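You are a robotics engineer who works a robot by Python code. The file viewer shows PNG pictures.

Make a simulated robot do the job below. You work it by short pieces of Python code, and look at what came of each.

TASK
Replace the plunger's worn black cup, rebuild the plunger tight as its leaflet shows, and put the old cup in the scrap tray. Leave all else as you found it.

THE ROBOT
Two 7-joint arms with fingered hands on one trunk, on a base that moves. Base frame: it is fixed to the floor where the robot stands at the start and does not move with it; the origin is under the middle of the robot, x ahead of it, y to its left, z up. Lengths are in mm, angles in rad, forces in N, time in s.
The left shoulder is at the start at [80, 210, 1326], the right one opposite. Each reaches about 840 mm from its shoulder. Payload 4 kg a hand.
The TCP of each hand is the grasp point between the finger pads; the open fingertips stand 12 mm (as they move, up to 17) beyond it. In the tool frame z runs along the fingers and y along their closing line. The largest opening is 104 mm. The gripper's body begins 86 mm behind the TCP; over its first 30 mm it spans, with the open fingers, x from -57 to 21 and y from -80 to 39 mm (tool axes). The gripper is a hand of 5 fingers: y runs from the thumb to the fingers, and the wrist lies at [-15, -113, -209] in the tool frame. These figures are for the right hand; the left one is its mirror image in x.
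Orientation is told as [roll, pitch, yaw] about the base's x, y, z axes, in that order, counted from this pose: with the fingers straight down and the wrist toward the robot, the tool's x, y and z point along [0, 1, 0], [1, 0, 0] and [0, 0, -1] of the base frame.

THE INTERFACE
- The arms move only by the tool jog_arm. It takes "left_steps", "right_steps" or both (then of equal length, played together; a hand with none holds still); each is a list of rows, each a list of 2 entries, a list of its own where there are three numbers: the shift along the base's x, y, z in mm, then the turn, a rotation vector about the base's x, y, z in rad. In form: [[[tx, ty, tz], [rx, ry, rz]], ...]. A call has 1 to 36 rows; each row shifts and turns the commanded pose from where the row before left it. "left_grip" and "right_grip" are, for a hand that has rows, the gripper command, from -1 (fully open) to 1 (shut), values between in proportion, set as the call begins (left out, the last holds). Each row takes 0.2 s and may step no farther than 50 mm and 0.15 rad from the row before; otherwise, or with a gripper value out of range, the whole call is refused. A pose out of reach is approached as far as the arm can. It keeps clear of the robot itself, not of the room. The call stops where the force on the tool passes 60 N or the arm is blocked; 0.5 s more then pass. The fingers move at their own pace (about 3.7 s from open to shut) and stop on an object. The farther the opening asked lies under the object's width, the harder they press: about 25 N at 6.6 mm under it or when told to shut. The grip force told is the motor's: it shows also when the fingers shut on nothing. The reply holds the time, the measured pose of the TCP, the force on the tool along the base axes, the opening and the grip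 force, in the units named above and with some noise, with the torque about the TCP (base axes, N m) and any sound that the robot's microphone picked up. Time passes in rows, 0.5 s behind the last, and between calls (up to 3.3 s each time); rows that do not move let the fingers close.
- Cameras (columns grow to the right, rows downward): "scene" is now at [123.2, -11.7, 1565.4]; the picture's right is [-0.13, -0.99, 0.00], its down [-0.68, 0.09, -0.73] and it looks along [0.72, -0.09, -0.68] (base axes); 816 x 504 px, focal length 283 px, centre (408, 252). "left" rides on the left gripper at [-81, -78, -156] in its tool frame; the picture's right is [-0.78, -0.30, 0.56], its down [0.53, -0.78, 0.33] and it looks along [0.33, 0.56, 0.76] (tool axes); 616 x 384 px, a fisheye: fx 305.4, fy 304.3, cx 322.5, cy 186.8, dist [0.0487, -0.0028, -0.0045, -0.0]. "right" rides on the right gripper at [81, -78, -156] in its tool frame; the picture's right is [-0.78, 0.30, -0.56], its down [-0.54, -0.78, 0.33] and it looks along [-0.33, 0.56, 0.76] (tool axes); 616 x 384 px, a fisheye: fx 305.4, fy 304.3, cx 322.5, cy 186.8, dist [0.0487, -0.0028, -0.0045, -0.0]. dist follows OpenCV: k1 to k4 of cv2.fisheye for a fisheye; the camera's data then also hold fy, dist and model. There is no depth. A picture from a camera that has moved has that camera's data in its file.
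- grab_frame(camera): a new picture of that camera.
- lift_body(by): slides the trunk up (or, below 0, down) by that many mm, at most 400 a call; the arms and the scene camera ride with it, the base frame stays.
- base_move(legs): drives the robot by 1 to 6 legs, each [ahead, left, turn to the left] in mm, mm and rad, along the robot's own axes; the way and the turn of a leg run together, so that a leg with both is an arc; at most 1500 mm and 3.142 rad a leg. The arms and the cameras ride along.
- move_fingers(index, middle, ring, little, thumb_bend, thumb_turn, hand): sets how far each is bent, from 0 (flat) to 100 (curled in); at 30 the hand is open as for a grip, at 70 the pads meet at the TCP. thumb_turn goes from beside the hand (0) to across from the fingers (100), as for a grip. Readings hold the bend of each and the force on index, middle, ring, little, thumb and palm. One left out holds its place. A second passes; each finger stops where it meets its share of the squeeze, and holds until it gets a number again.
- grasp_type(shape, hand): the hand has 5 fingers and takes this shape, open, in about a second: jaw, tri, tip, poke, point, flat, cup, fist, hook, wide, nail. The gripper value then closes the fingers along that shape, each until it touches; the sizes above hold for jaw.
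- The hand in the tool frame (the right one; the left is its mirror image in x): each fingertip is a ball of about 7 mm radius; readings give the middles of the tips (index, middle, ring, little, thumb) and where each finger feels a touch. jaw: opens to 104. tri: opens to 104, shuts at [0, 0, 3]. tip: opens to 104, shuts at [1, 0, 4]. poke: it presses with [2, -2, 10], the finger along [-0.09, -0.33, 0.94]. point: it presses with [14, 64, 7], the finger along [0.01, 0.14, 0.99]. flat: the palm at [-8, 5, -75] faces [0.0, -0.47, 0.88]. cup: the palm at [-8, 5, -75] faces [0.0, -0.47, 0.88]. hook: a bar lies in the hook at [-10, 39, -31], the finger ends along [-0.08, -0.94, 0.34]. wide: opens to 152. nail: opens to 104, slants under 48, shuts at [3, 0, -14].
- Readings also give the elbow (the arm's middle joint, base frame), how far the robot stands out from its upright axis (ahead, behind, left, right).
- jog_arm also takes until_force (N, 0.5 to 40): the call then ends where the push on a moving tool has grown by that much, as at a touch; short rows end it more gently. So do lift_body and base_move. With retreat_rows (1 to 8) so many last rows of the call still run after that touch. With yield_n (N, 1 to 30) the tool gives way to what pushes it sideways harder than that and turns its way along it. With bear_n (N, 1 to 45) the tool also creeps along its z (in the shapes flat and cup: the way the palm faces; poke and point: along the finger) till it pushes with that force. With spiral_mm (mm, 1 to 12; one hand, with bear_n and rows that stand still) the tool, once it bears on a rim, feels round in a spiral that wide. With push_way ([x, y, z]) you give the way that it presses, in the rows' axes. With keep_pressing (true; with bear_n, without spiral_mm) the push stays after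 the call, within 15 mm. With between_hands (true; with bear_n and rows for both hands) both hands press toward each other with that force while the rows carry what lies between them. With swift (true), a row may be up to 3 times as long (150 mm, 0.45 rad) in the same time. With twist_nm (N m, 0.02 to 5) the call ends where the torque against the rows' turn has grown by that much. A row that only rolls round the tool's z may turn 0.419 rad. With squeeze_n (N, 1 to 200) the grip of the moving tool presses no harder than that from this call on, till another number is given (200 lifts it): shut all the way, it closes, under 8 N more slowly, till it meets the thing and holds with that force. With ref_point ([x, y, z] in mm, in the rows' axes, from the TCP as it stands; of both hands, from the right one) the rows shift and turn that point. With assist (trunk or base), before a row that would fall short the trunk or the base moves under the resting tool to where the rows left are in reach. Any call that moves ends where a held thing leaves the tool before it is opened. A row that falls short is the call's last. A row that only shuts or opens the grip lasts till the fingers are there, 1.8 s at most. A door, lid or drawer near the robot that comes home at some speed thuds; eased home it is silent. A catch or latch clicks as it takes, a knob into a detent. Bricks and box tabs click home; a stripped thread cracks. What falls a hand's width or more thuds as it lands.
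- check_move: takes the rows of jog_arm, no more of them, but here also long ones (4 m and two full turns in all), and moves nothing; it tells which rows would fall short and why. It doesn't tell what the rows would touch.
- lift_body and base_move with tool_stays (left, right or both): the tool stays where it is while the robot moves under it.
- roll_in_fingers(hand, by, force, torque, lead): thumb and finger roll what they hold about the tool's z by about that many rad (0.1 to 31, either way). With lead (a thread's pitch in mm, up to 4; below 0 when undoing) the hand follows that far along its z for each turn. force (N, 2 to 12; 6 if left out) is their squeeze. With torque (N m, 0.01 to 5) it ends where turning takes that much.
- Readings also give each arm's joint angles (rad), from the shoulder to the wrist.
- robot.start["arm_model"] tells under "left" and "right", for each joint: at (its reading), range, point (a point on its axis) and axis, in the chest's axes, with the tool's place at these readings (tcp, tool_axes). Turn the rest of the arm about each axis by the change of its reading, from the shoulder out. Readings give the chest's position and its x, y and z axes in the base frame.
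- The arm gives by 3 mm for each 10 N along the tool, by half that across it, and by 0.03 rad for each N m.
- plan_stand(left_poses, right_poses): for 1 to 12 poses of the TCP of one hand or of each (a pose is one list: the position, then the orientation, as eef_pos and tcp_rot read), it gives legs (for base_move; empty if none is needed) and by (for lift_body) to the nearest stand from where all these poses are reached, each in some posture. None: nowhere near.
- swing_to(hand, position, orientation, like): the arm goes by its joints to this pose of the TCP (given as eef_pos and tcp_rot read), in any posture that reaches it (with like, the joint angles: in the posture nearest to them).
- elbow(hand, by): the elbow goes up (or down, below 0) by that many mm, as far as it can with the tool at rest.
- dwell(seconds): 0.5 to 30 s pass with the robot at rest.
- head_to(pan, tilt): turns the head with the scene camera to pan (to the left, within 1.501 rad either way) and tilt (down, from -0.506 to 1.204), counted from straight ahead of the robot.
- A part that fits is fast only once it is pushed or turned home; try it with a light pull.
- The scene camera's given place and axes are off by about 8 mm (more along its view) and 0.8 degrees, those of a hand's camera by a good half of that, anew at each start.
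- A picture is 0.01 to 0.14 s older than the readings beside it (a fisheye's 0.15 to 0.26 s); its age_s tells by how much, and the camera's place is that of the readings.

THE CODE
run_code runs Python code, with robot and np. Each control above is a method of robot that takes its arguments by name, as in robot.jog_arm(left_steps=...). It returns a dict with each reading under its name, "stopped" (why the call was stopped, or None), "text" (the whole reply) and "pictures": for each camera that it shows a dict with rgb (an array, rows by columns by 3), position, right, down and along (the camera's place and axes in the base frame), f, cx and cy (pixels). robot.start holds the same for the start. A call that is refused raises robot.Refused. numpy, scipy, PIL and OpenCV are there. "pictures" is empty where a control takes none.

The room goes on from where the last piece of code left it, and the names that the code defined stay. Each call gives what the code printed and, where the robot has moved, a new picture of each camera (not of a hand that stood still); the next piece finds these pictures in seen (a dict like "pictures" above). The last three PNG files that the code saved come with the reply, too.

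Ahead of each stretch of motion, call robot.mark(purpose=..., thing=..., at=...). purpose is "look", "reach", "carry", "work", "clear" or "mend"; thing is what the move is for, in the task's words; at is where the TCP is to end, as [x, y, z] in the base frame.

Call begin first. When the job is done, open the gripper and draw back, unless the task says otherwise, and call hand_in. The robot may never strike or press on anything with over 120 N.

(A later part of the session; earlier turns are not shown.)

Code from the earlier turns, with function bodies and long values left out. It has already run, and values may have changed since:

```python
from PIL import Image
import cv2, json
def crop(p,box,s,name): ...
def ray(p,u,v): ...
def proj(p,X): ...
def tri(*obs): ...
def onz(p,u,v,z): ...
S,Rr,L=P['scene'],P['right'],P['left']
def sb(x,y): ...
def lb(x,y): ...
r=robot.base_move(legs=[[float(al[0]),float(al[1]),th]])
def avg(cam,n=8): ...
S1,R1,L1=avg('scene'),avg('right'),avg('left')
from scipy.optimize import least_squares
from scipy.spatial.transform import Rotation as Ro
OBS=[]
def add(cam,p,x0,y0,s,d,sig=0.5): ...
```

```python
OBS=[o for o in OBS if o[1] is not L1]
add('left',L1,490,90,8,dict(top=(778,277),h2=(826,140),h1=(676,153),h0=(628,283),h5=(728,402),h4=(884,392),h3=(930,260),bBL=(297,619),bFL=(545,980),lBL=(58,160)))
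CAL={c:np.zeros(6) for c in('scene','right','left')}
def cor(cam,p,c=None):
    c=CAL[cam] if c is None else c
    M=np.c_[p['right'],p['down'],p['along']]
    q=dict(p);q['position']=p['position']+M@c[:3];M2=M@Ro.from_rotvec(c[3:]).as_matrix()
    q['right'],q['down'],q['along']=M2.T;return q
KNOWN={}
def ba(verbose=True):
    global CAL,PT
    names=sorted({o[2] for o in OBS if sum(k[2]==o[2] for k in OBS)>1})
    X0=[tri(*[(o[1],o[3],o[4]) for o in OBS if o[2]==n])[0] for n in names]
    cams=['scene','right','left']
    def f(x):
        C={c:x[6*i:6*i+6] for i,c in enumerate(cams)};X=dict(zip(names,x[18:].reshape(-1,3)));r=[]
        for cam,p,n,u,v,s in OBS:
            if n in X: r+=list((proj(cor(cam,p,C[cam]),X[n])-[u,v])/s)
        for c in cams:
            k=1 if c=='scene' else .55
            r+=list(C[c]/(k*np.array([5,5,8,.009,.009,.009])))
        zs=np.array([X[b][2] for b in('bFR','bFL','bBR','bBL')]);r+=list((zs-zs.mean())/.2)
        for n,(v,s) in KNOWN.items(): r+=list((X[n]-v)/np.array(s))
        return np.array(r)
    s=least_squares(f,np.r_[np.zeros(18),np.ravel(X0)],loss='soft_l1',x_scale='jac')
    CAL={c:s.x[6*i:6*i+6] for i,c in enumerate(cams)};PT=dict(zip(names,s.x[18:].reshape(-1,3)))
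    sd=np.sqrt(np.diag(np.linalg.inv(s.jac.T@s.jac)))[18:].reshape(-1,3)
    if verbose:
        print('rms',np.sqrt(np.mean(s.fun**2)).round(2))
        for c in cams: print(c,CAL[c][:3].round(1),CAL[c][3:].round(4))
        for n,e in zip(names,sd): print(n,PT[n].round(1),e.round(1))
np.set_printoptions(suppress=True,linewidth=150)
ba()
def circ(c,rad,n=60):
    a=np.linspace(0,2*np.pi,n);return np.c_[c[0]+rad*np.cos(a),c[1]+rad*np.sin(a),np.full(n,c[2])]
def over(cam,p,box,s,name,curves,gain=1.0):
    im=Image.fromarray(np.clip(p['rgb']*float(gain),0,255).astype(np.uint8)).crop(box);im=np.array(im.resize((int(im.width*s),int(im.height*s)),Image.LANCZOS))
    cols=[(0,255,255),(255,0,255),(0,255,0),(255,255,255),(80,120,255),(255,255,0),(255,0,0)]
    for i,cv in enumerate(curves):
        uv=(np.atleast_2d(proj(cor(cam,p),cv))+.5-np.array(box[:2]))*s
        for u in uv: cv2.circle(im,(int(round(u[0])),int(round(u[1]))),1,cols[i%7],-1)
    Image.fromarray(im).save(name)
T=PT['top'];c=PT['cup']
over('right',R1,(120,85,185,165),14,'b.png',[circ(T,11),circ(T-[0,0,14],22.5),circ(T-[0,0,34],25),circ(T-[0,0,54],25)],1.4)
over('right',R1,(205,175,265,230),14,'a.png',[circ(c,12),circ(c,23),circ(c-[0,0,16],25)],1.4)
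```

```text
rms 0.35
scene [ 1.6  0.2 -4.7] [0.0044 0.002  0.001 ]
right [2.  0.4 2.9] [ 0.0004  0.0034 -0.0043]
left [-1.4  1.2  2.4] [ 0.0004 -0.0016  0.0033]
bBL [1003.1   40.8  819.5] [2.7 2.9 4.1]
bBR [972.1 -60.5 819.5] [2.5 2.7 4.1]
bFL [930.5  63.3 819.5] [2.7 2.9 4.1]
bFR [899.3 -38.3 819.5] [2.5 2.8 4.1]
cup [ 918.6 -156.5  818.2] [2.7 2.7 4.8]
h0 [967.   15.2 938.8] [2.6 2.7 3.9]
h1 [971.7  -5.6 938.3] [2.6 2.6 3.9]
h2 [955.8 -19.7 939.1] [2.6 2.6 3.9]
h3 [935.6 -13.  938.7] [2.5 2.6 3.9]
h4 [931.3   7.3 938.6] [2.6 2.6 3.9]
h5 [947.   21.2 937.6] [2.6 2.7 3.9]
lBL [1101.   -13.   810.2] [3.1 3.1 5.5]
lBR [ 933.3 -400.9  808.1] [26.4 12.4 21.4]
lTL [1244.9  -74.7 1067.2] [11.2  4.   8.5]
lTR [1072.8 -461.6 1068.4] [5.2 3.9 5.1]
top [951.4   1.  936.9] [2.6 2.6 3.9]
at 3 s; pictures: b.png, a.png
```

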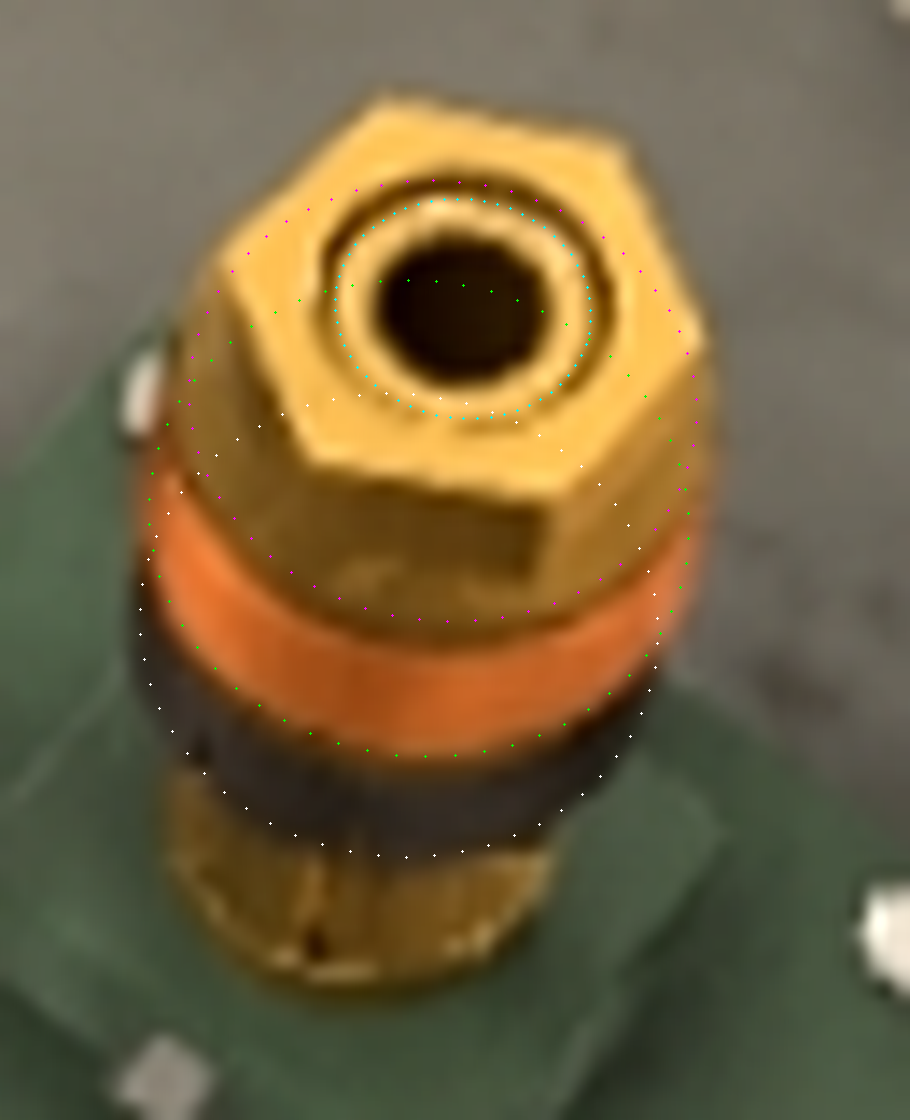

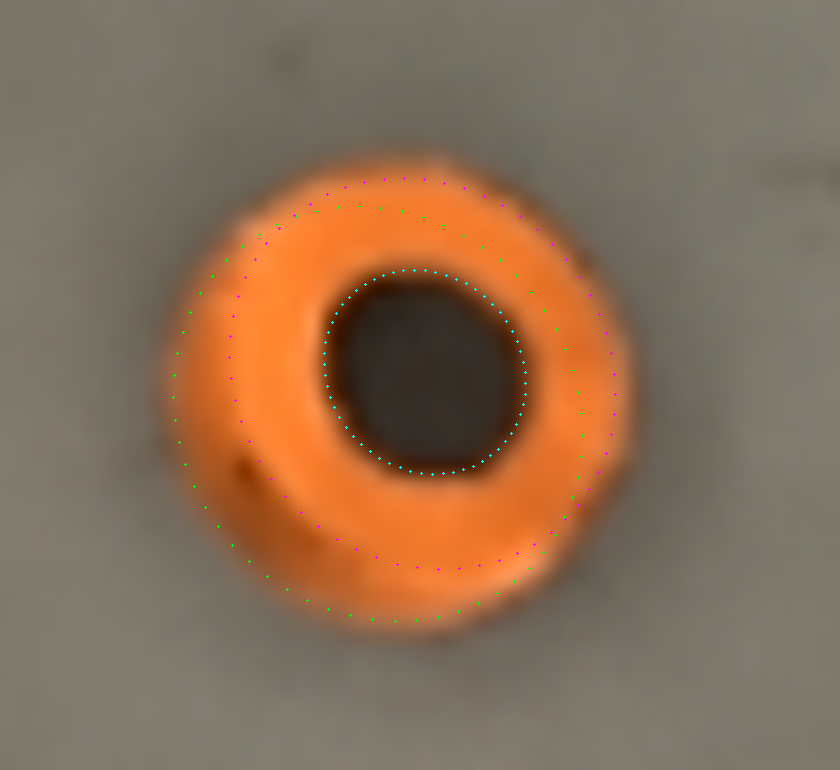

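```python
R0=np.array([[0,1,0],[1,0,0],[0,0,-1.]]).T
last=r
def Rof(rpy): return Ro.from_euler('xyz',rpy)
def pose(h,r=None):
    r=r or last; return np.array(r[h+'_eef_pos'],float),np.array(r[h+'_tcp_rot'],float)
def tips(h,r=None):
    r=r or last;p,o=pose(h,r);return p+(Rof(o).as_matrix()@R0@np.array(r[h+'_fingertips']).T).T
def G(w): return float(np.clip(1-2*w/104,-1,1))
p,o=pose('right')
for y0 in(-0.84,-1.2):
  for z in (935,1010):
    rows=[[list(np.array([951,1,z])-p),[0,0,y0-o[2]]]]+[[[0,0,0],[0,0,.3]]]*12
    print(y0,z,robot.check_move(right_steps=rows)['text'])
```

```text
-0.84 935 right hand would fall short: row 13 (row 13: joint 4 at its end (1 is at the shoulder); short by 2.0 mm and 0.157 rad; the last pose is in reach with the trunk moved by -50.0 mm; with assist the robot looks for a place from which the rows are in reach)
right fingertips at the last pose, as now bent (base frame): [[893.0, 18.0, 932.0], [898.0, 34.0, 931.0], [905.0, 50.0, 935.0], [912.0, 63.0, 954.0], [1004.0, -20.0, 933.0]]
-0.84 1010 every row is in reach
right fingertips at the last pose, as now bent (base frame): [[893.0, 18.0, 1007.0], [898.0, 34.0, 1006.0], [905.0, 50.0, 1010.0], [912.0, 63.0, 1029.0], [1004.0, -20.0, 1008.0]]
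-1.2 935 every row is in reach
right fingertips at the last pose, as now bent (base frame): [[902.0, 37.0, 932.0], [913.0, 50.0, 931.0], [924.0, 62.0, 935.0], [936.0, 72.0, 954.0], [993.0, -38.0, 933.0]]
-1.2 1010 every row is in reach
right fingertips at the last pose, as now bent (base frame): [[902.0, 37.0, 1007.0], [913.0, 50.0, 1006.0], [924.0, 62.0, 1010.0], [936.0, 72.0, 1029.0], [993.0, -38.0, 1008.0]]
at 3 s; pictures: scene
```

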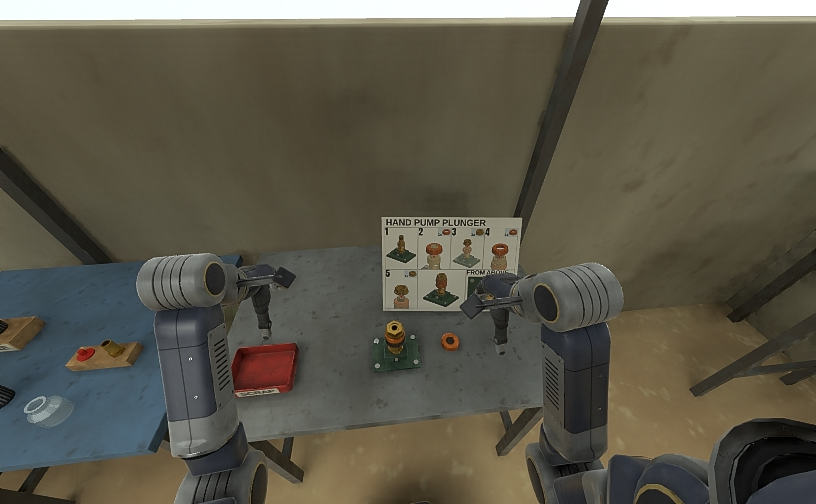

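```python
def show(r,h='right'):
    print('t',r['time_s'],'stop',r['stopped'],'pos',r[h+'_eef_pos'],'rot',r[h+'_tcp_rot'],'F',r[h+'_contact_force'],'T',r[h+'_torque'],'w',r[h+'_grip_width'],'gf',r[h+'_finger_force'],r[h+'_finger forces'])
    for k in r:
        if k not in robot.start and k!='pictures': print('   ',k,r[k])
def path_rows(p0,o0,wps,step=30,astep=.13):
    # waypoints (pos, rpy); rounded corners, eased ends
    Ps=[np.array(p0,float)]+[np.array(w[0],float) for w in wps];Os=[np.array(o0,float)]+[np.array(w[1],float) for w in wps]
    Q=np.c_[np.array(Ps)/step,np.array(Os)/astep]
    d=[max(np.linalg.norm(a[:3]),np.linalg.norm(a[3:]),1e-6) for a in np.diff(Q,axis=0)];s=np.r_[0,np.cumsum(d)]
    n=int(np.ceil(s[-1]+(1 if s[-1]>1 else 0)));w=np.ones(n)
    if n>2: w[0]=w[-1]=.5
    t=np.r_[0,np.cumsum(w)]/w.sum()*s[-1]
    X=np.array([np.interp(t,s,Q[:,i]) for i in range(6)]).T
    if len(wps)>1 and n>3: X[1:-1]=X[1:-1]*.7+(X[:-2]+X[2:])*.15
    pp=X[:,:3]*step;oo=X[:,3:]*astep
    return [[list(map(float,pp[i+1]-pp[i])),list(map(float,(Rof(oo[i+1])*Rof(oo[i]).inv()).as_rotvec()))] for i in range(n)]
Z=[[0,0,0],[0,0,0]]
def jog(h,rows,w=None,quiet=False,**k):
    global last
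    a={h+'_steps':rows}
    if w is not None: a[h+'_grip']=G(w)
    last=robot.jog_arm(**a,**k)
    if not quiet: show(last,h)
    return last
def go(h,wps,w=None,step=30,astep=.13,**k):
    p,o=pose(h);return jog(h,path_rows(p,o,[(a,[0,0,b]) for a,b in wps],step,astep),w,**k)
robot.mark(purpose='reach',thing="plunger's nut",at=[951,1,938])
last=robot.grasp_type(shape='tri',hand='right');print(last['right_fingertips'])
Y0=np.radians(-48)
r=go('right',[([945,-4,1010],-0.8),([951.4,1,975],Y0)],w=54)
print(r['right_fingertips'],r['right_bend'],r['right_joint angles'])
R2,L2,S2=avg('right',5),avg('left',5),avg('scene',5);r2=r
```

```text
[[8.1, 57.7, 3.9], [-9.2, 58.2, 4.5], [-25.2, -7.9, -50.8], [-36.0, -8.8, -56.0], [0.0, -58.3, 2.6]]
t 7.5 stop None pos [951.8, 1.5, 976.1] rot [0.0, -0.003, -0.839] F [-0.6, 0.2, -0.2] T [0.02, 0.01, 0.0] w 53.5 gf 0.0 [0.0, 0.0, 0.0, 0.1, 0.0, 0.1]
    right joints allow a turn about the tool's z of [1.92, -3.665]
[[9.4, 33.7, 3.6], [-8.3, 33.8, 4.1], [-25.6, -7.2, -55.1], [-37.1, -8.5, -62.0], [0.6, -35.3, 3.2]] [49.0, 49.0, 95.0, 96.0, 50.0, 100.0] [-0.244, 0.572, -0.532, 1.431, -0.346, -1.733, 1.203]
at 8 s; pictures: scene, right
```

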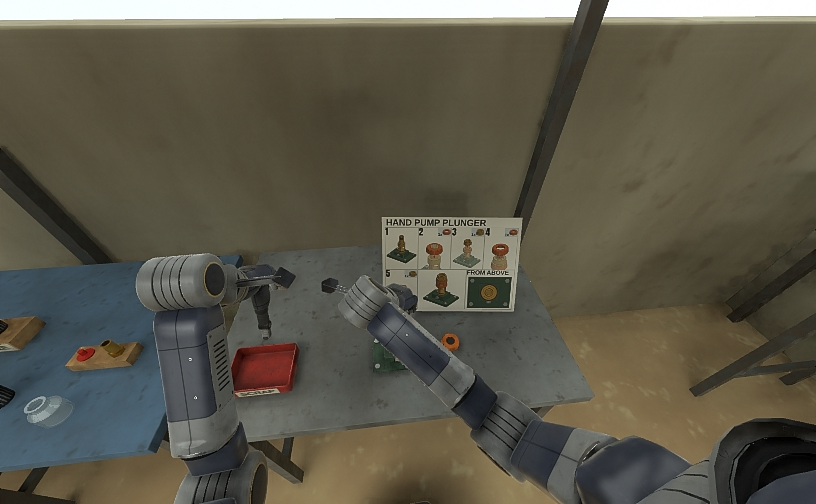

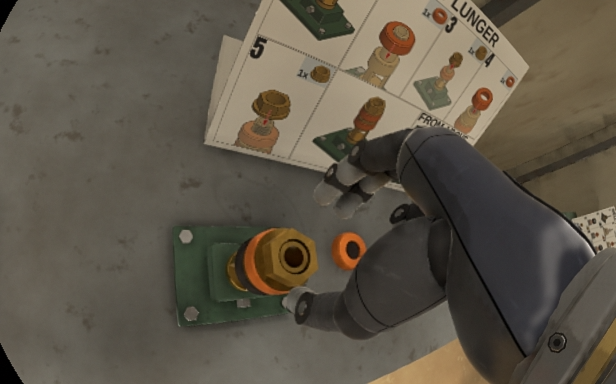

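```python
over('right',R2,(165,160,385,335),6,'a.png',[],1.4)
over('right',R2,(200,0,540,190),4,'b.png',[],1.3)
over('left',L2,(490,50,616,235),6,'c.png',[],1.4)
```

```text
at 8 s; pictures: a.png, b.png, c.png
```

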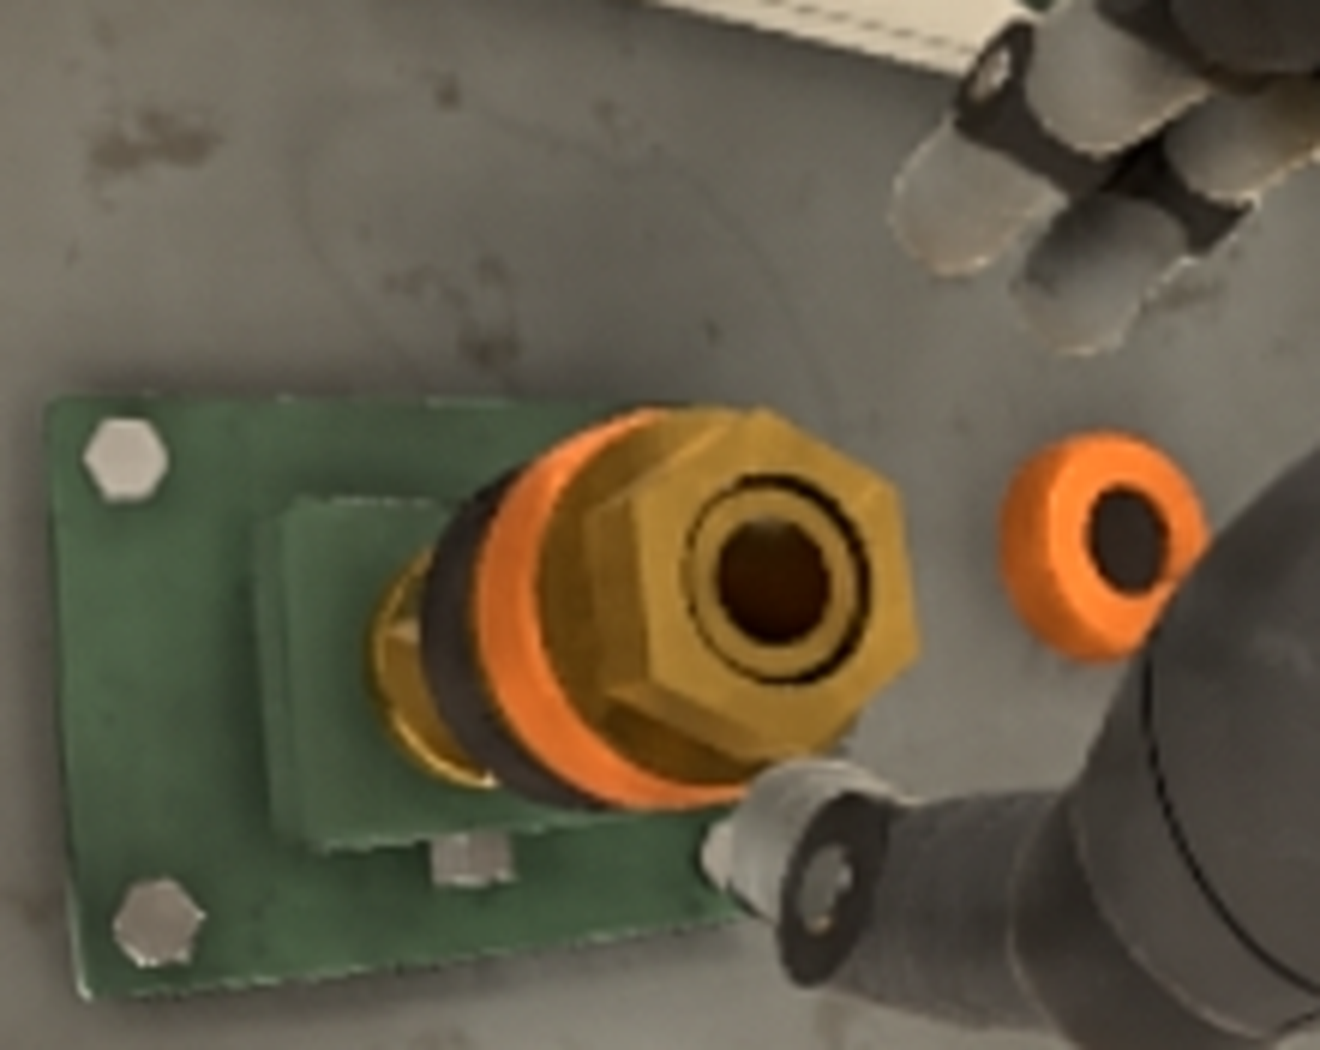

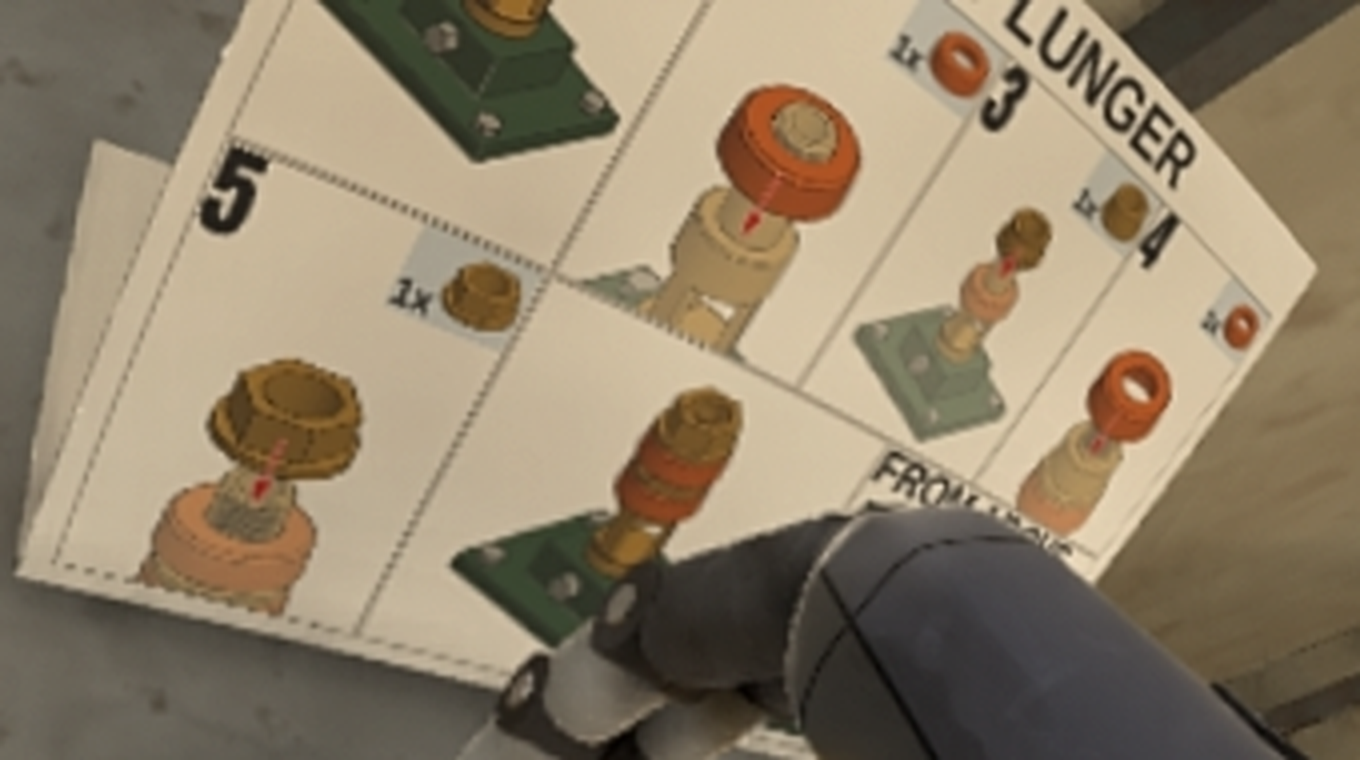

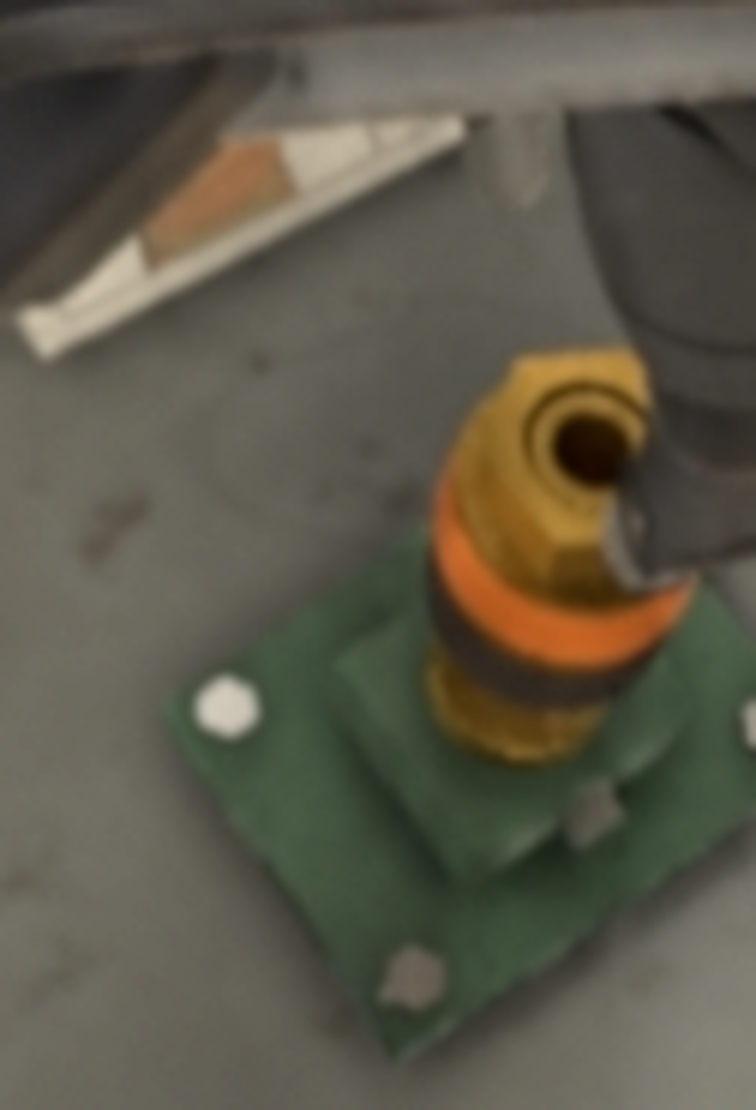

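```python
add('right',R2,165,160,6,dict(top=(773,580),bBL=(127,459),bFL=(161,921),cup=(1129,541),h0=(632,499),h1=(760,409),h2=(897,483),h3=(919,655),h5=(651,683)),0.4)
add('right',R2,200,0,4,dict(lBL=(17,574),lTR=(1317,268)),0.7)
ba()
T=PT['top'].copy();H=np.mean([PT['h%d'%i] for i in range(6)],0);print(H)
for i in range(6): d=PT['h%d'%i]-H;print(np.degrees(np.arctan2(d[1],d[0])).round(1),np.linalg.norm(d).round(1))
for n,q in(('h0',(586,516)),('h5',(606,688))):
    o,d=ray(cor('right',R2),165+q[0]/6-.5,160+q[1]/6-.5);t=(PT[n][:2]-o[:2])@d[:2]/(d[:2]@d[:2]);print(n,o+t*d)
over('right',R2,(215,215,330,305),11,'a.png',[circ(H-[0,0,14],24),circ(H-[0,0,20],26),circ(H-[0,0,32],26),circ(H-[0,0,52],26)],1.5)
```

```text
rms 0.46
scene [ 1.7  0.5 -6.3] [ 0.007   0.002  -0.0004]
right [ 0.1 -0.4  1.7] [ 0.0015  0.0091 -0.005 ]
left [-0.4  1.5 -0.7] [ 0.0019 -0.0045  0.0008]
bBL [1002.1   40.5  823.3] [1.6 1.6 3.2]
bBR [971.5 -60.6 823.3] [1.9 1.6 3.2]
bFL [929.7  62.5 823.3] [1.8 1.6 3.2]
bFR [898.9 -38.4 823.3] [1.9 1.6 3.2]
cup [ 918.4 -156.2  822.4] [1.6 1.4 3.3]
h0 [965.1  15.5 942.9] [1.5 1.4 3. ]
h1 [969.7  -5.3 942.5] [1.5 1.4 2.9]
h2 [954.8 -19.7 942.5] [1.5 1.4 2.9]
h3 [934.4 -13.  942.7] [1.6 1.4 2.8]
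h4 [930.    7.3 942.6] [1.7 1.4 2.9]
h5 [945.   21.4 942. ] [1.6 1.4 2.9]
lBL [1100.6  -13.8  814. ] [1.9 1.7 4.1]
lBR [ 933.7 -400.9  811.8] [25.  11.7 20.1]
lTL [1242.   -73.9 1072. ] [10.9  3.3  8. ]
lTR [1070.  -459.3 1074.1] [1.7 2.2 3.5]
top [950.    1.  940.9] [1.6 1.4 2.9]
[949.82044363   1.02123409 942.52978505]
43.5 21.0
-17.6 20.9
-76.4 21.3
-137.8 20.8
162.5 20.8
103.4 20.9
h0 [965.22039033  15.46873597 929.94439688]
h5 [945.33301146  21.31435535 929.77039645]
at 8 s; pictures: a.png
```

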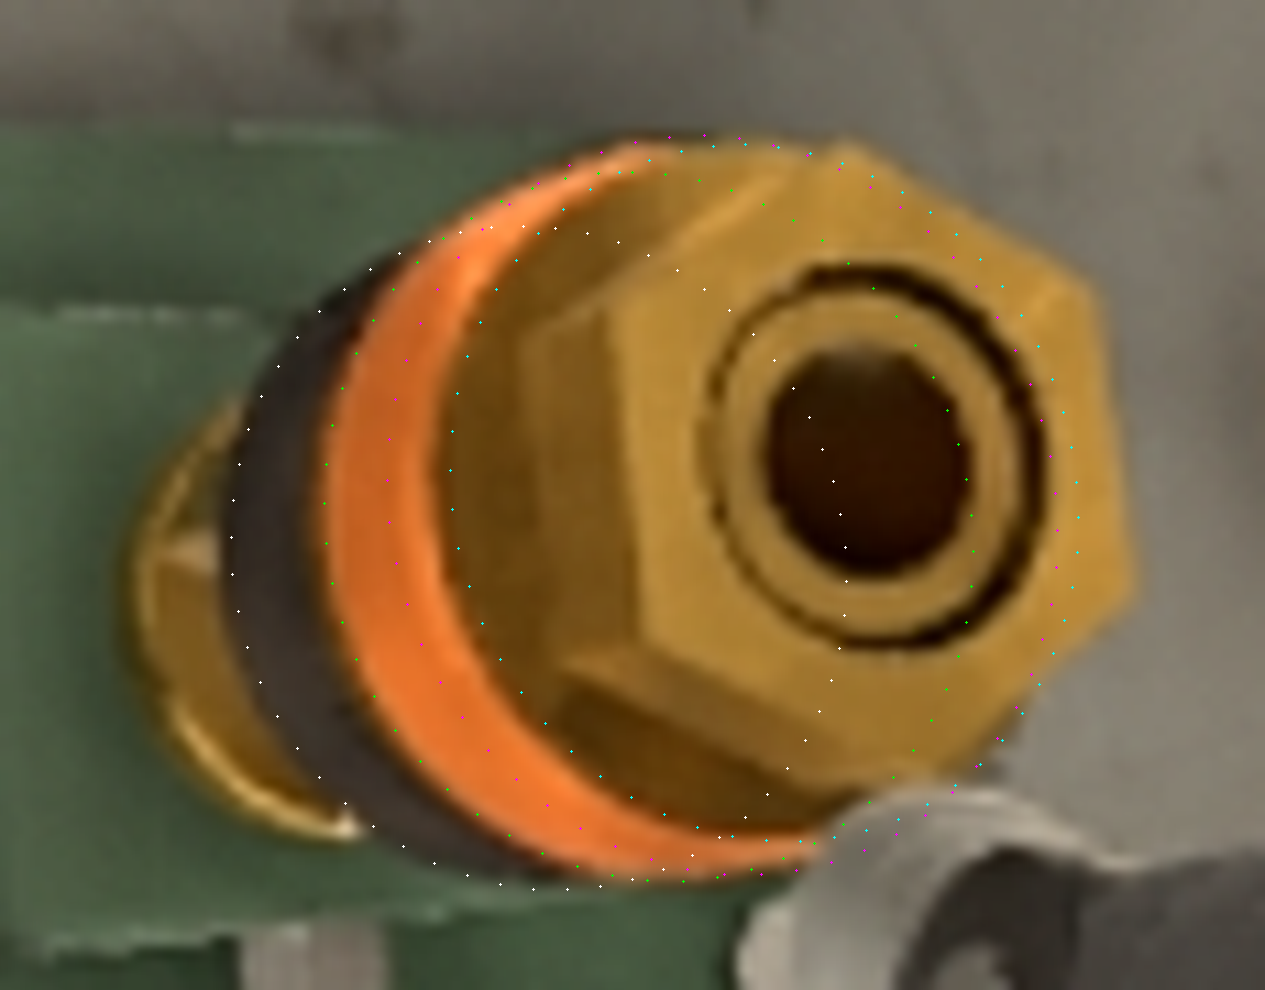

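```python
Y0=np.radians(-47)
robot.mark(purpose='reach',thing="plunger's nut",at=[950,1,940])
p,o=pose('right')
rows=path_rows(p,o,[([950,1,952],[0,0,Y0])],step=8)+[[[0,0,-2],[0,0,0]]]*4+[[[0,0,-1],[0,0,0]]]*4
r=jog('right',rows,w=43,until_force=2.5)
print(r['right_fingertips'])
R3=avg('right',5)
over('right',R3,(190,130,410,310),6,'a.png',[],1.4)
```

```text
t 10.6 stop None pos [949.4, 1.5, 938.5] rot [-0.001, 0.001, -0.819] F [0.3, -0.5, 0.3] T [-0.04, 0.02, 0.0] w 43.0 gf 0.0 [0.1, 0.1, 0.1, 0.1, 0.0, 0.0]
    right joints allow a turn about the tool's z of [1.745, -3.316]
[[8.2, 29.1, 4.2], [-9.1, 27.7, 4.1], [-25.6, -7.2, -55.1], [-37.1, -8.5, -62.0], [0.4, -29.7, 2.6]]
at 11 s; pictures: scene, right, a.png
```

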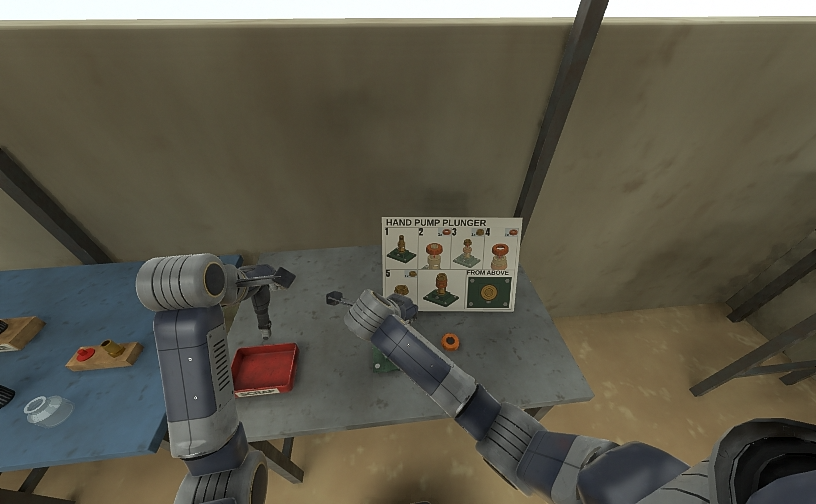

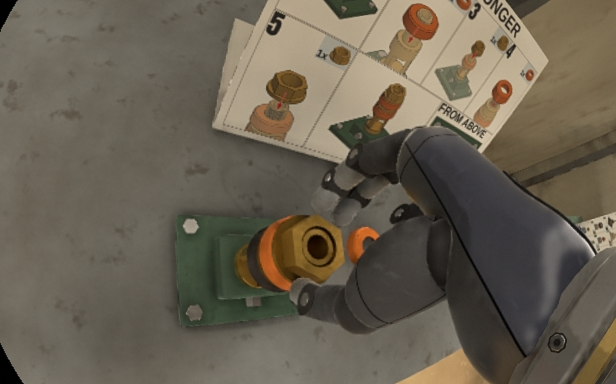

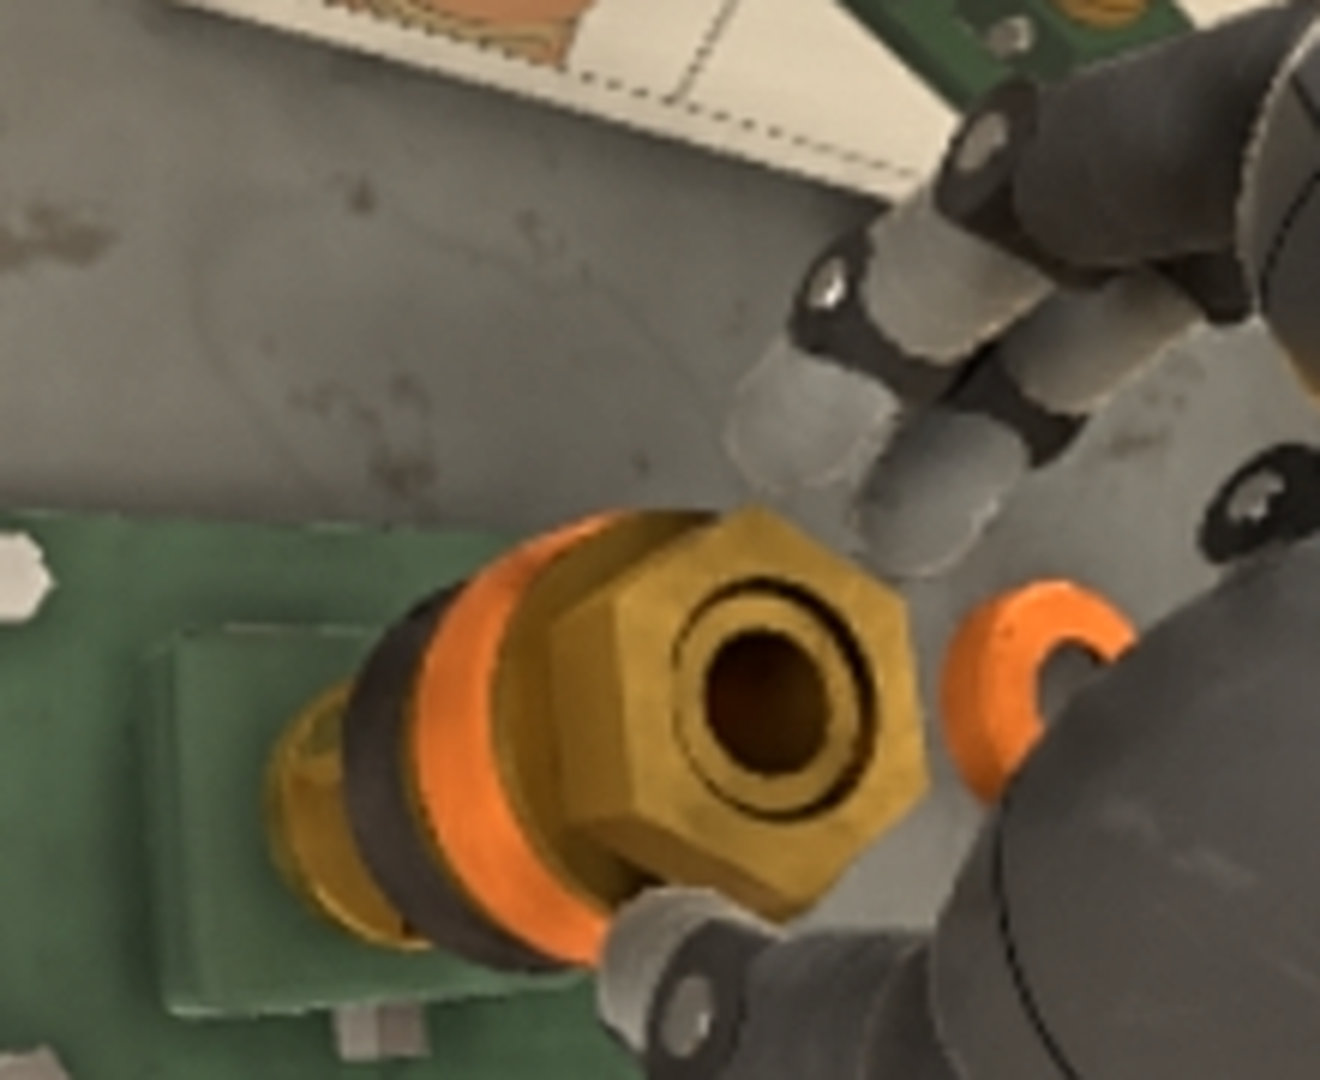

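```python
add('right',R3,190,130,6,dict(top=(767,701),h0=(616,596),h1=(756,504),h2=(904,596),h3=(929,779),h5=(635,812)),0.4)
tp=tips('right',r)
for i in(0,1,4): print((proj(cor('right',R3),tp[i])+.5-[190,130])*6)
ba()
```

```text
[776.21023613 448.35283649]
[891.19725515 536.95421673]
[664.98065107 972.70565135]
rms 1.03
scene [  2.4   2.  -13.5] [-0.0003 -0.0002 -0.001 ]
right [-0.1  5.4 -1.3] [-0.0018 -0.0003 -0.0071]
left [-0.3  7.5 -2.3] [-0.005  -0.004   0.0041]
bBL [996.8  45.4 816.5] [1.9 1.7 3.6]
bBR [965.  -57.1 816.5] [2.1 1.6 3.6]
bFL [923.   67.6 816.6] [2.1 1.7 3.6]
bFR [892.  -35.  816.5] [2.1 1.6 3.6]
cup [ 912.  -154.4  814.8] [1.8 1.5 3.8]
h0 [959.7  18.8 937.1] [1.9 1.5 3.3]
h1 [964.4  -2.1 936.5] [1.9 1.4 3.3]
h2 [949.3 -16.7 936.4] [1.9 1.4 3.3]
h3 [928.9 -10.  936.5] [2.  1.4 3.2]
h4 [924.2  10.7 936.8] [2.  1.5 3.4]
h5 [939.2  25.  936.4] [2.  1.5 3.3]
lBL [1096.3   -9.3  805.7] [2.2 1.8 4.5]
lBR [ 934.7 -403.4  798. ] [26.  12.  21.2]
lTL [1243.1  -71.5 1063.3] [11.3  3.5  8.5]
lTR [1066.7 -459.4 1067.6] [2.  2.8 3.9]
top [944.4   4.4 934.8] [1.9 1.4 3.3]
at 11 s; pictures: none, as the robot has not moved
```

```python
for i in range(4):
    g=robot.grab_frame(camera='right');q=g['pictures']['right'];print(list(g.keys())[:6],q['position'],q['along'],q['right'])
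for nm,q,rr in(('R2',R2,r2),('R3',R3,r),('Rr',Rr,robot.start)):
    p,o=pose('right',rr);M=Rof(o).as_matrix()@R0;print(nm,(M.T@(q['position']-p)).round(1),(M.T@q['along']).round(4),(M.T@q['right']).round(4))
for cam,p,n,u,v,s in OBS:
    if cam=='right': print([k for k,q in dict(Rr=Rr,R1=R1,R2=R2,R3=R3).items() if q is p],n,(proj(cor(cam,p),PT[n])-[u,v]).round(1))
print(r['text'])
```

```text
['stopped', 'text', 'taken', 'pictures'] [ 957.8  112.6 1092.7] [ 0.1343 -0.6357 -0.7602] [-0.3634 -0.7452  0.559 ]
['stopped', 'text', 'taken', 'pictures'] [ 957.8  112.6 1092.7] [ 0.1343 -0.6357 -0.7602] [-0.3634 -0.7452  0.559 ]
['stopped', 'text', 'taken', 'pictures'] [ 957.8  112.6 1092.7] [ 0.1343 -0.6357 -0.7602] [-0.3634 -0.7452  0.559 ]
['stopped', 'text', 'taken', 'pictures'] [ 957.8  112.6 1092.7] [ 0.1343 -0.6357 -0.7602] [-0.3634 -0.7452  0.559 ]
R2 [  81.6  -76.6 -155.5] [-0.3319  0.5538  0.7636] [-0.7763  0.2995 -0.5547]
R3 [  81.9  -75.6 -154.2] [-0.3353  0.5568  0.76  ] [-0.7749  0.2956 -0.5585]
Rr [  80.6  -78.5 -154. ] [-0.3348  0.5558  0.761 ] [-0.7758  0.2957 -0.5573]
['Rr'] cup [ 0.3 -0.3]
['Rr'] bFR [-0.2 -1. ]
['Rr'] bBR [-0.  -0.6]
['Rr'] lBR [-0. -0.]
['Rr'] lTR [ 0.6 -0.8]
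['R1'] cup [ 0.4 -0.2]
['R1'] bFR [0.1 0. ]
['R1'] bFL [0.1 0. ]
['R1'] bBR [0.1 0.1]
['R1'] lBL [-0.2  0.3]
['R1'] top [-0.1  0. ]
['R1'] h0 [-0.4  0.3]
['R1'] h1 [0.  0.1]
['R1'] h2 [0.5 0. ]
['R1'] h3 [ 0.4 -0. ]
['R1'] h4 [-0.1  0.1]
['R1'] h5 [-0.1 -0. ]
['R2'] top [-1.6  0.2]
['R2'] bBL [0.2 0.1]
['R2'] bFL [ 0.1 -0.1]
['R2'] cup [-0.2  0.3]
['R2'] h0 [-1.1 -0.2]
['R2'] h1 [-1.3  0.2]
['R2'] h2 [-1.6  0.5]
['R2'] h3 [-1.8 -0.3]
['R2'] h5 [-1.2 -0.3]
['R2'] lBL [0.  2.1]
['R2'] lTR [-0.5  0.3]
['R3'] top [ 0.6 -0.2]
['R3'] h0 [0.3 0. ]
['R3'] h1 [ 0.4 -0.5]
['R3'] h2 [ 0.5 -0.2]
['R3'] h3 [0.4 1.4]
['R3'] h5 [0.5 0. ]
time_s: 10.6
left_eef_pos: [993.5, 239.2, 1089.6]
left_tcp_rot: [0.0, 0.003, -0.276]
left_contact_force: [-0.7, -0.2, -0.2]
left_torque: [0.0, 0.0, -0.01]
left_grip_width: 103.8
left_finger_force: 0.1
left_shape: jaw
left_bend: [30.0, 30.0, 30.0, 30.0, 30.0, 97.0]
left_finger forces: [0.1, 0.1, 0.0, 0.1, 0.0, 0.0]
left_fingertips: [[-5.7, 57.9, 3.4], [10.8, 58.6, 4.0], [28.5, 59.9, 0.0], [43.3, 57.0, -19.6], [-0.1, -58.5, 2.1]]
left_joint angles: [0.12, 0.51, -0.08, 1.963, 0.063, -1.824, -0.002]
left_elbow: [723.5, 333.2, 1053.5]
right_eef_pos: [949.4, 1.5, 938.5]
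right_tcp_rot: [-0.001, 0.001, -0.819]
right_contact_force: [0.3, -0.5, 0.3]
right_torque: [-0.04, 0.02, 0.0]
right_grip_width: 43.0
right_finger_force: 0.0
right_shape: tri
right_bend: [53.0, 54.0, 95.0, 96.0, 54.0, 100.0]
right_finger forces: [0.1, 0.1, 0.1, 0.1, 0.0, 0.0]
right_fingertips: [[8.2, 29.1, 4.2], [-9.1, 27.7, 4.1], [-25.6, -7.2, -55.1], [-37.1, -8.5, -62.0], [0.4, -29.7, 2.6]]
right_joint angles: [-0.232, 0.513, -0.541, 1.379, -0.361, -1.625, 1.225]
right_elbow: [612.9, -68.2, 1053.5]
right joints allow a turn about the tool's z of: [1.745, -3.316]
trunk travel left (down, up): [-701.0, 139.0]
robot x, y, heading: [464.3, 175.1, -0.28]
stands out: [573.0, 270.0, 283.0, 287.0]
chest position: [462.7, 170.3, 1326.0]
chest axes: [[0.962, -0.2731, -0.0025], [0.2731, 0.962, -0.0005], [0.0025, -0.0002, 1.0]]
head pan, tilt: [-0.129, 0.75]
at 11 s; pictures: none, as the robot has not moved
```

```python
al_=np.array([-0.334,0.5555,0.7615]);al_/=np.linalg.norm(al_);ri_=np.array([-0.7757,0.297,-0.5568]);ri_-=al_*(ri_@al_);ri_/=np.linalg.norm(ri_)
TOOLCAM=dict(R3);TOOLCAM.update(position=np.array([81.,-77.7,-155.7]),along=al_,right=ri_,down=np.cross(al_,ri_))
TIPOBS=[]
def addtip(t,x0,y0,s,x,y): TIPOBS.append((np.array(t,float),x0+x/s-.5,y0+y/s-.5))
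ft=r['right_fingertips'];addtip(ft[0],190,130,6,790,428);addtip(ft[1],190,130,6,918,514);addtip(ft[4],190,130,6,672,962)
ft=r2['right_fingertips'];addtip(ft[0],165,160,6,952,213);addtip(ft[1],165,160,6,1077,294);addtip(ft[4],165,160,6,810,835)
for t,u,v in TIPOBS: print((proj(TOOLCAM,t)-[u,v]).round(1))
DP={}
def cor(cam,p,c=None):
    c=CAL[cam]+DP.get(id(p),0) if c is None else c
    M=np.c_[p['right'],p['down'],p['along']]
    q=dict(p);q['position']=p['position']+M@c[:3];M2=M@Ro.from_rotvec(c[3:]).as_matrix()
    q['right'],q['down'],q['along']=M2.T;return q
def ba(verbose=True,tipsig=2.5):
    global CAL,PT,DP
    names=sorted({o[2] for o in OBS if sum(k[2]==o[2] for k in OBS)>1})
    X0=[tri(*[(o[1],o[3],o[4]) for o in OBS if o[2]==n])[0] for n in names]
    cams=['scene','right','left'];pics={}
    for o in OBS:
        if o[2] in names: pics.setdefault(id(o[1]),[]).append(o)
    ids=list(pics);N=18+6*len(ids)
    def f(x):
        C={c:x[6*i:6*i+6] for i,c in enumerate(cams)};X=dict(zip(names,x[N:].reshape(-1,3)));r=[]
        for j,i in enumerate(ids):
            os_=pics[i];d=x[18+6*j:24+6*j];cam=os_[0][0]
            uv=np.atleast_2d(proj(cor(cam,os_[0][1],C[cam]+d),[X[o[2]] for o in os_]))
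            r+=list(((uv-[[o[3],o[4]] for o in os_])/np.array([[o[5]] for o in os_])).ravel());r+=list(d/[.7,.7,.7,.002,.002,.002])
        q=cor('right',TOOLCAM,C['right'])
        for t,u,v in TIPOBS: r+=list((proj(q,t)-[u,v])/tipsig)
        for c in cams:
            k=1 if c=='scene' else .55
            r+=list(C[c]/(k*np.array([5,5,8,.009,.009,.009])))
        zs=np.array([X[b][2] for b in('bFR','bFL','bBR','bBL')]);r+=list((zs-zs.mean())/.2)
        for n,(v,s) in KNOWN.items(): r+=list((X[n]-v)/np.array(s))
        return np.array(r)
    s=least_squares(f,np.r_[np.zeros(N),np.ravel(X0)],loss='soft_l1',f_scale=2,x_scale='jac')
    CAL={c:s.x[6*i:6*i+6] for i,c in enumerate(cams)};PT=dict(zip(names,s.x[N:].reshape(-1,3)));DP={i:s.x[18+6*j:24+6*j] for j,i in enumerate(ids)}
    sd=np.sqrt(np.diag(np.linalg.inv(s.jac.T@s.jac)))[N:].reshape(-1,3)
    if verbose:
        print('rms',np.sqrt(np.mean(s.fun**2)).round(2))
        for c in cams: print(c,CAL[c][:3].round(1),CAL[c][3:].round(4))
        for n,e in zip(names,sd):
            if n[0] not in 'hl': print(n,PT[n].round(1),e.round(1))
        print('hex',np.mean([PT['h%d'%i] for i in range(6)],0).round(1))
ba(tipsig=100);ba()
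```

```text
[ 0.1 -0.6]
[-2.3 -0.4]
[ 1.7 -4.2]
[-0.8 -1.4]
[-2.4 -1.5]
[-0.2 -4.5]
rms 0.45
scene [ 1.6  0.8 -5. ] [0.0048 0.002  0.0021]
right [ 0.7 -1.1  2.5] [-0.0021  0.005  -0.0043]
left [-0.3  1.8 -0.4] [ 0.0001 -0.0046  0.0017]
bBL [1002.4   41.2  820.7] [1.9 2.1 3.3]
bBR [971.1 -60.3 820.6] [2.  2.  3.3]
bFL [929.7  63.3 820.7] [2.  2.1 3.3]
bFR [898.6 -38.1 820.6] [2.  2.1 3.3]
cup [ 918.1 -156.2  818.9] [1.9 1.9 3.4]
top [950.2   1.1 938.4] [1.8 1.9 2.9]
hex [950.1   1.  940.3]
rms 0.47
scene [ 1.4  1.3 -3.3] [0.004  0.0017 0.0032]
right [-1.2 -1.1  4.4] [-0.0025  0.0046 -0.0033]
left [0.  2.3 1.8] [ 0.0001 -0.0046  0.0024]
bBL [1003.4   41.7  818.1] [1.1 1.5 2.4]
bBR [972.  -59.8 818.1] [1.3 1.6 2.4]
bFL [930.6  63.8 818.1] [1.1 1.5 2.4]
bFR [899.4 -37.5 818.1] [1.2 1.6 2.4]
cup [ 918.9 -155.7  816.1] [1.2 1.6 2.4]
top [951.1   1.6 935.9] [0.8 1.4 2. ]
hex [951.    1.5 937.8]
at 11 s; pictures: none, as the robot has not moved
```

```python
robot.mark(purpose='reach',thing="plunger's nut",at=[950.5,1,938])
r=jog('right',[[[0.8,0.5,-1],[0,0,0]],Z,Z,Z],w=0)
print(r['right_fingertips'],tips('right').round(1))
R4=avg('right',4)
over('right',R4,(190,130,410,310),6,'a.png',[],1.4)
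```

```text
t 11.9 stop None pos [949.5, 2.9, 938.5] rot [-0.003, 0.0, -0.819] F [-0.6, -1.9, 0.7] T [-0.02, -0.01, -0.02] w 29.4 gf 25.6 [11.9, 11.7, 0.1, 0.0, 23.2, 0.0]
    left_mean force [-0.14, 0.16, 0.1]
    right_mean force [0.09, -0.66, 0.54]
    right_touch [[8.1, 17.8, 4.2], [-8.4, 19.5, 4.1], None, None, [0.2, -16.5, 3.2]]
    right joints allow a turn about the tool's z of [1.745, -3.316]
[[9.1, 23.8, 4.2], [-7.8, 23.8, 4.5], [-24.1, -7.7, -59.6], [-36.3, -7.9, -66.4], [-1.2, -21.0, 3.2]] [[ 972.4   -8.3  934.3]
 [ 960.   -19.8  934. ]
 [ 926.8   -7.8  998.2]
 [ 917.7  -16.  1005. ]
 [ 934.3   17.4  935.3]]
at 12 s; pictures: scene, right, a.png
```

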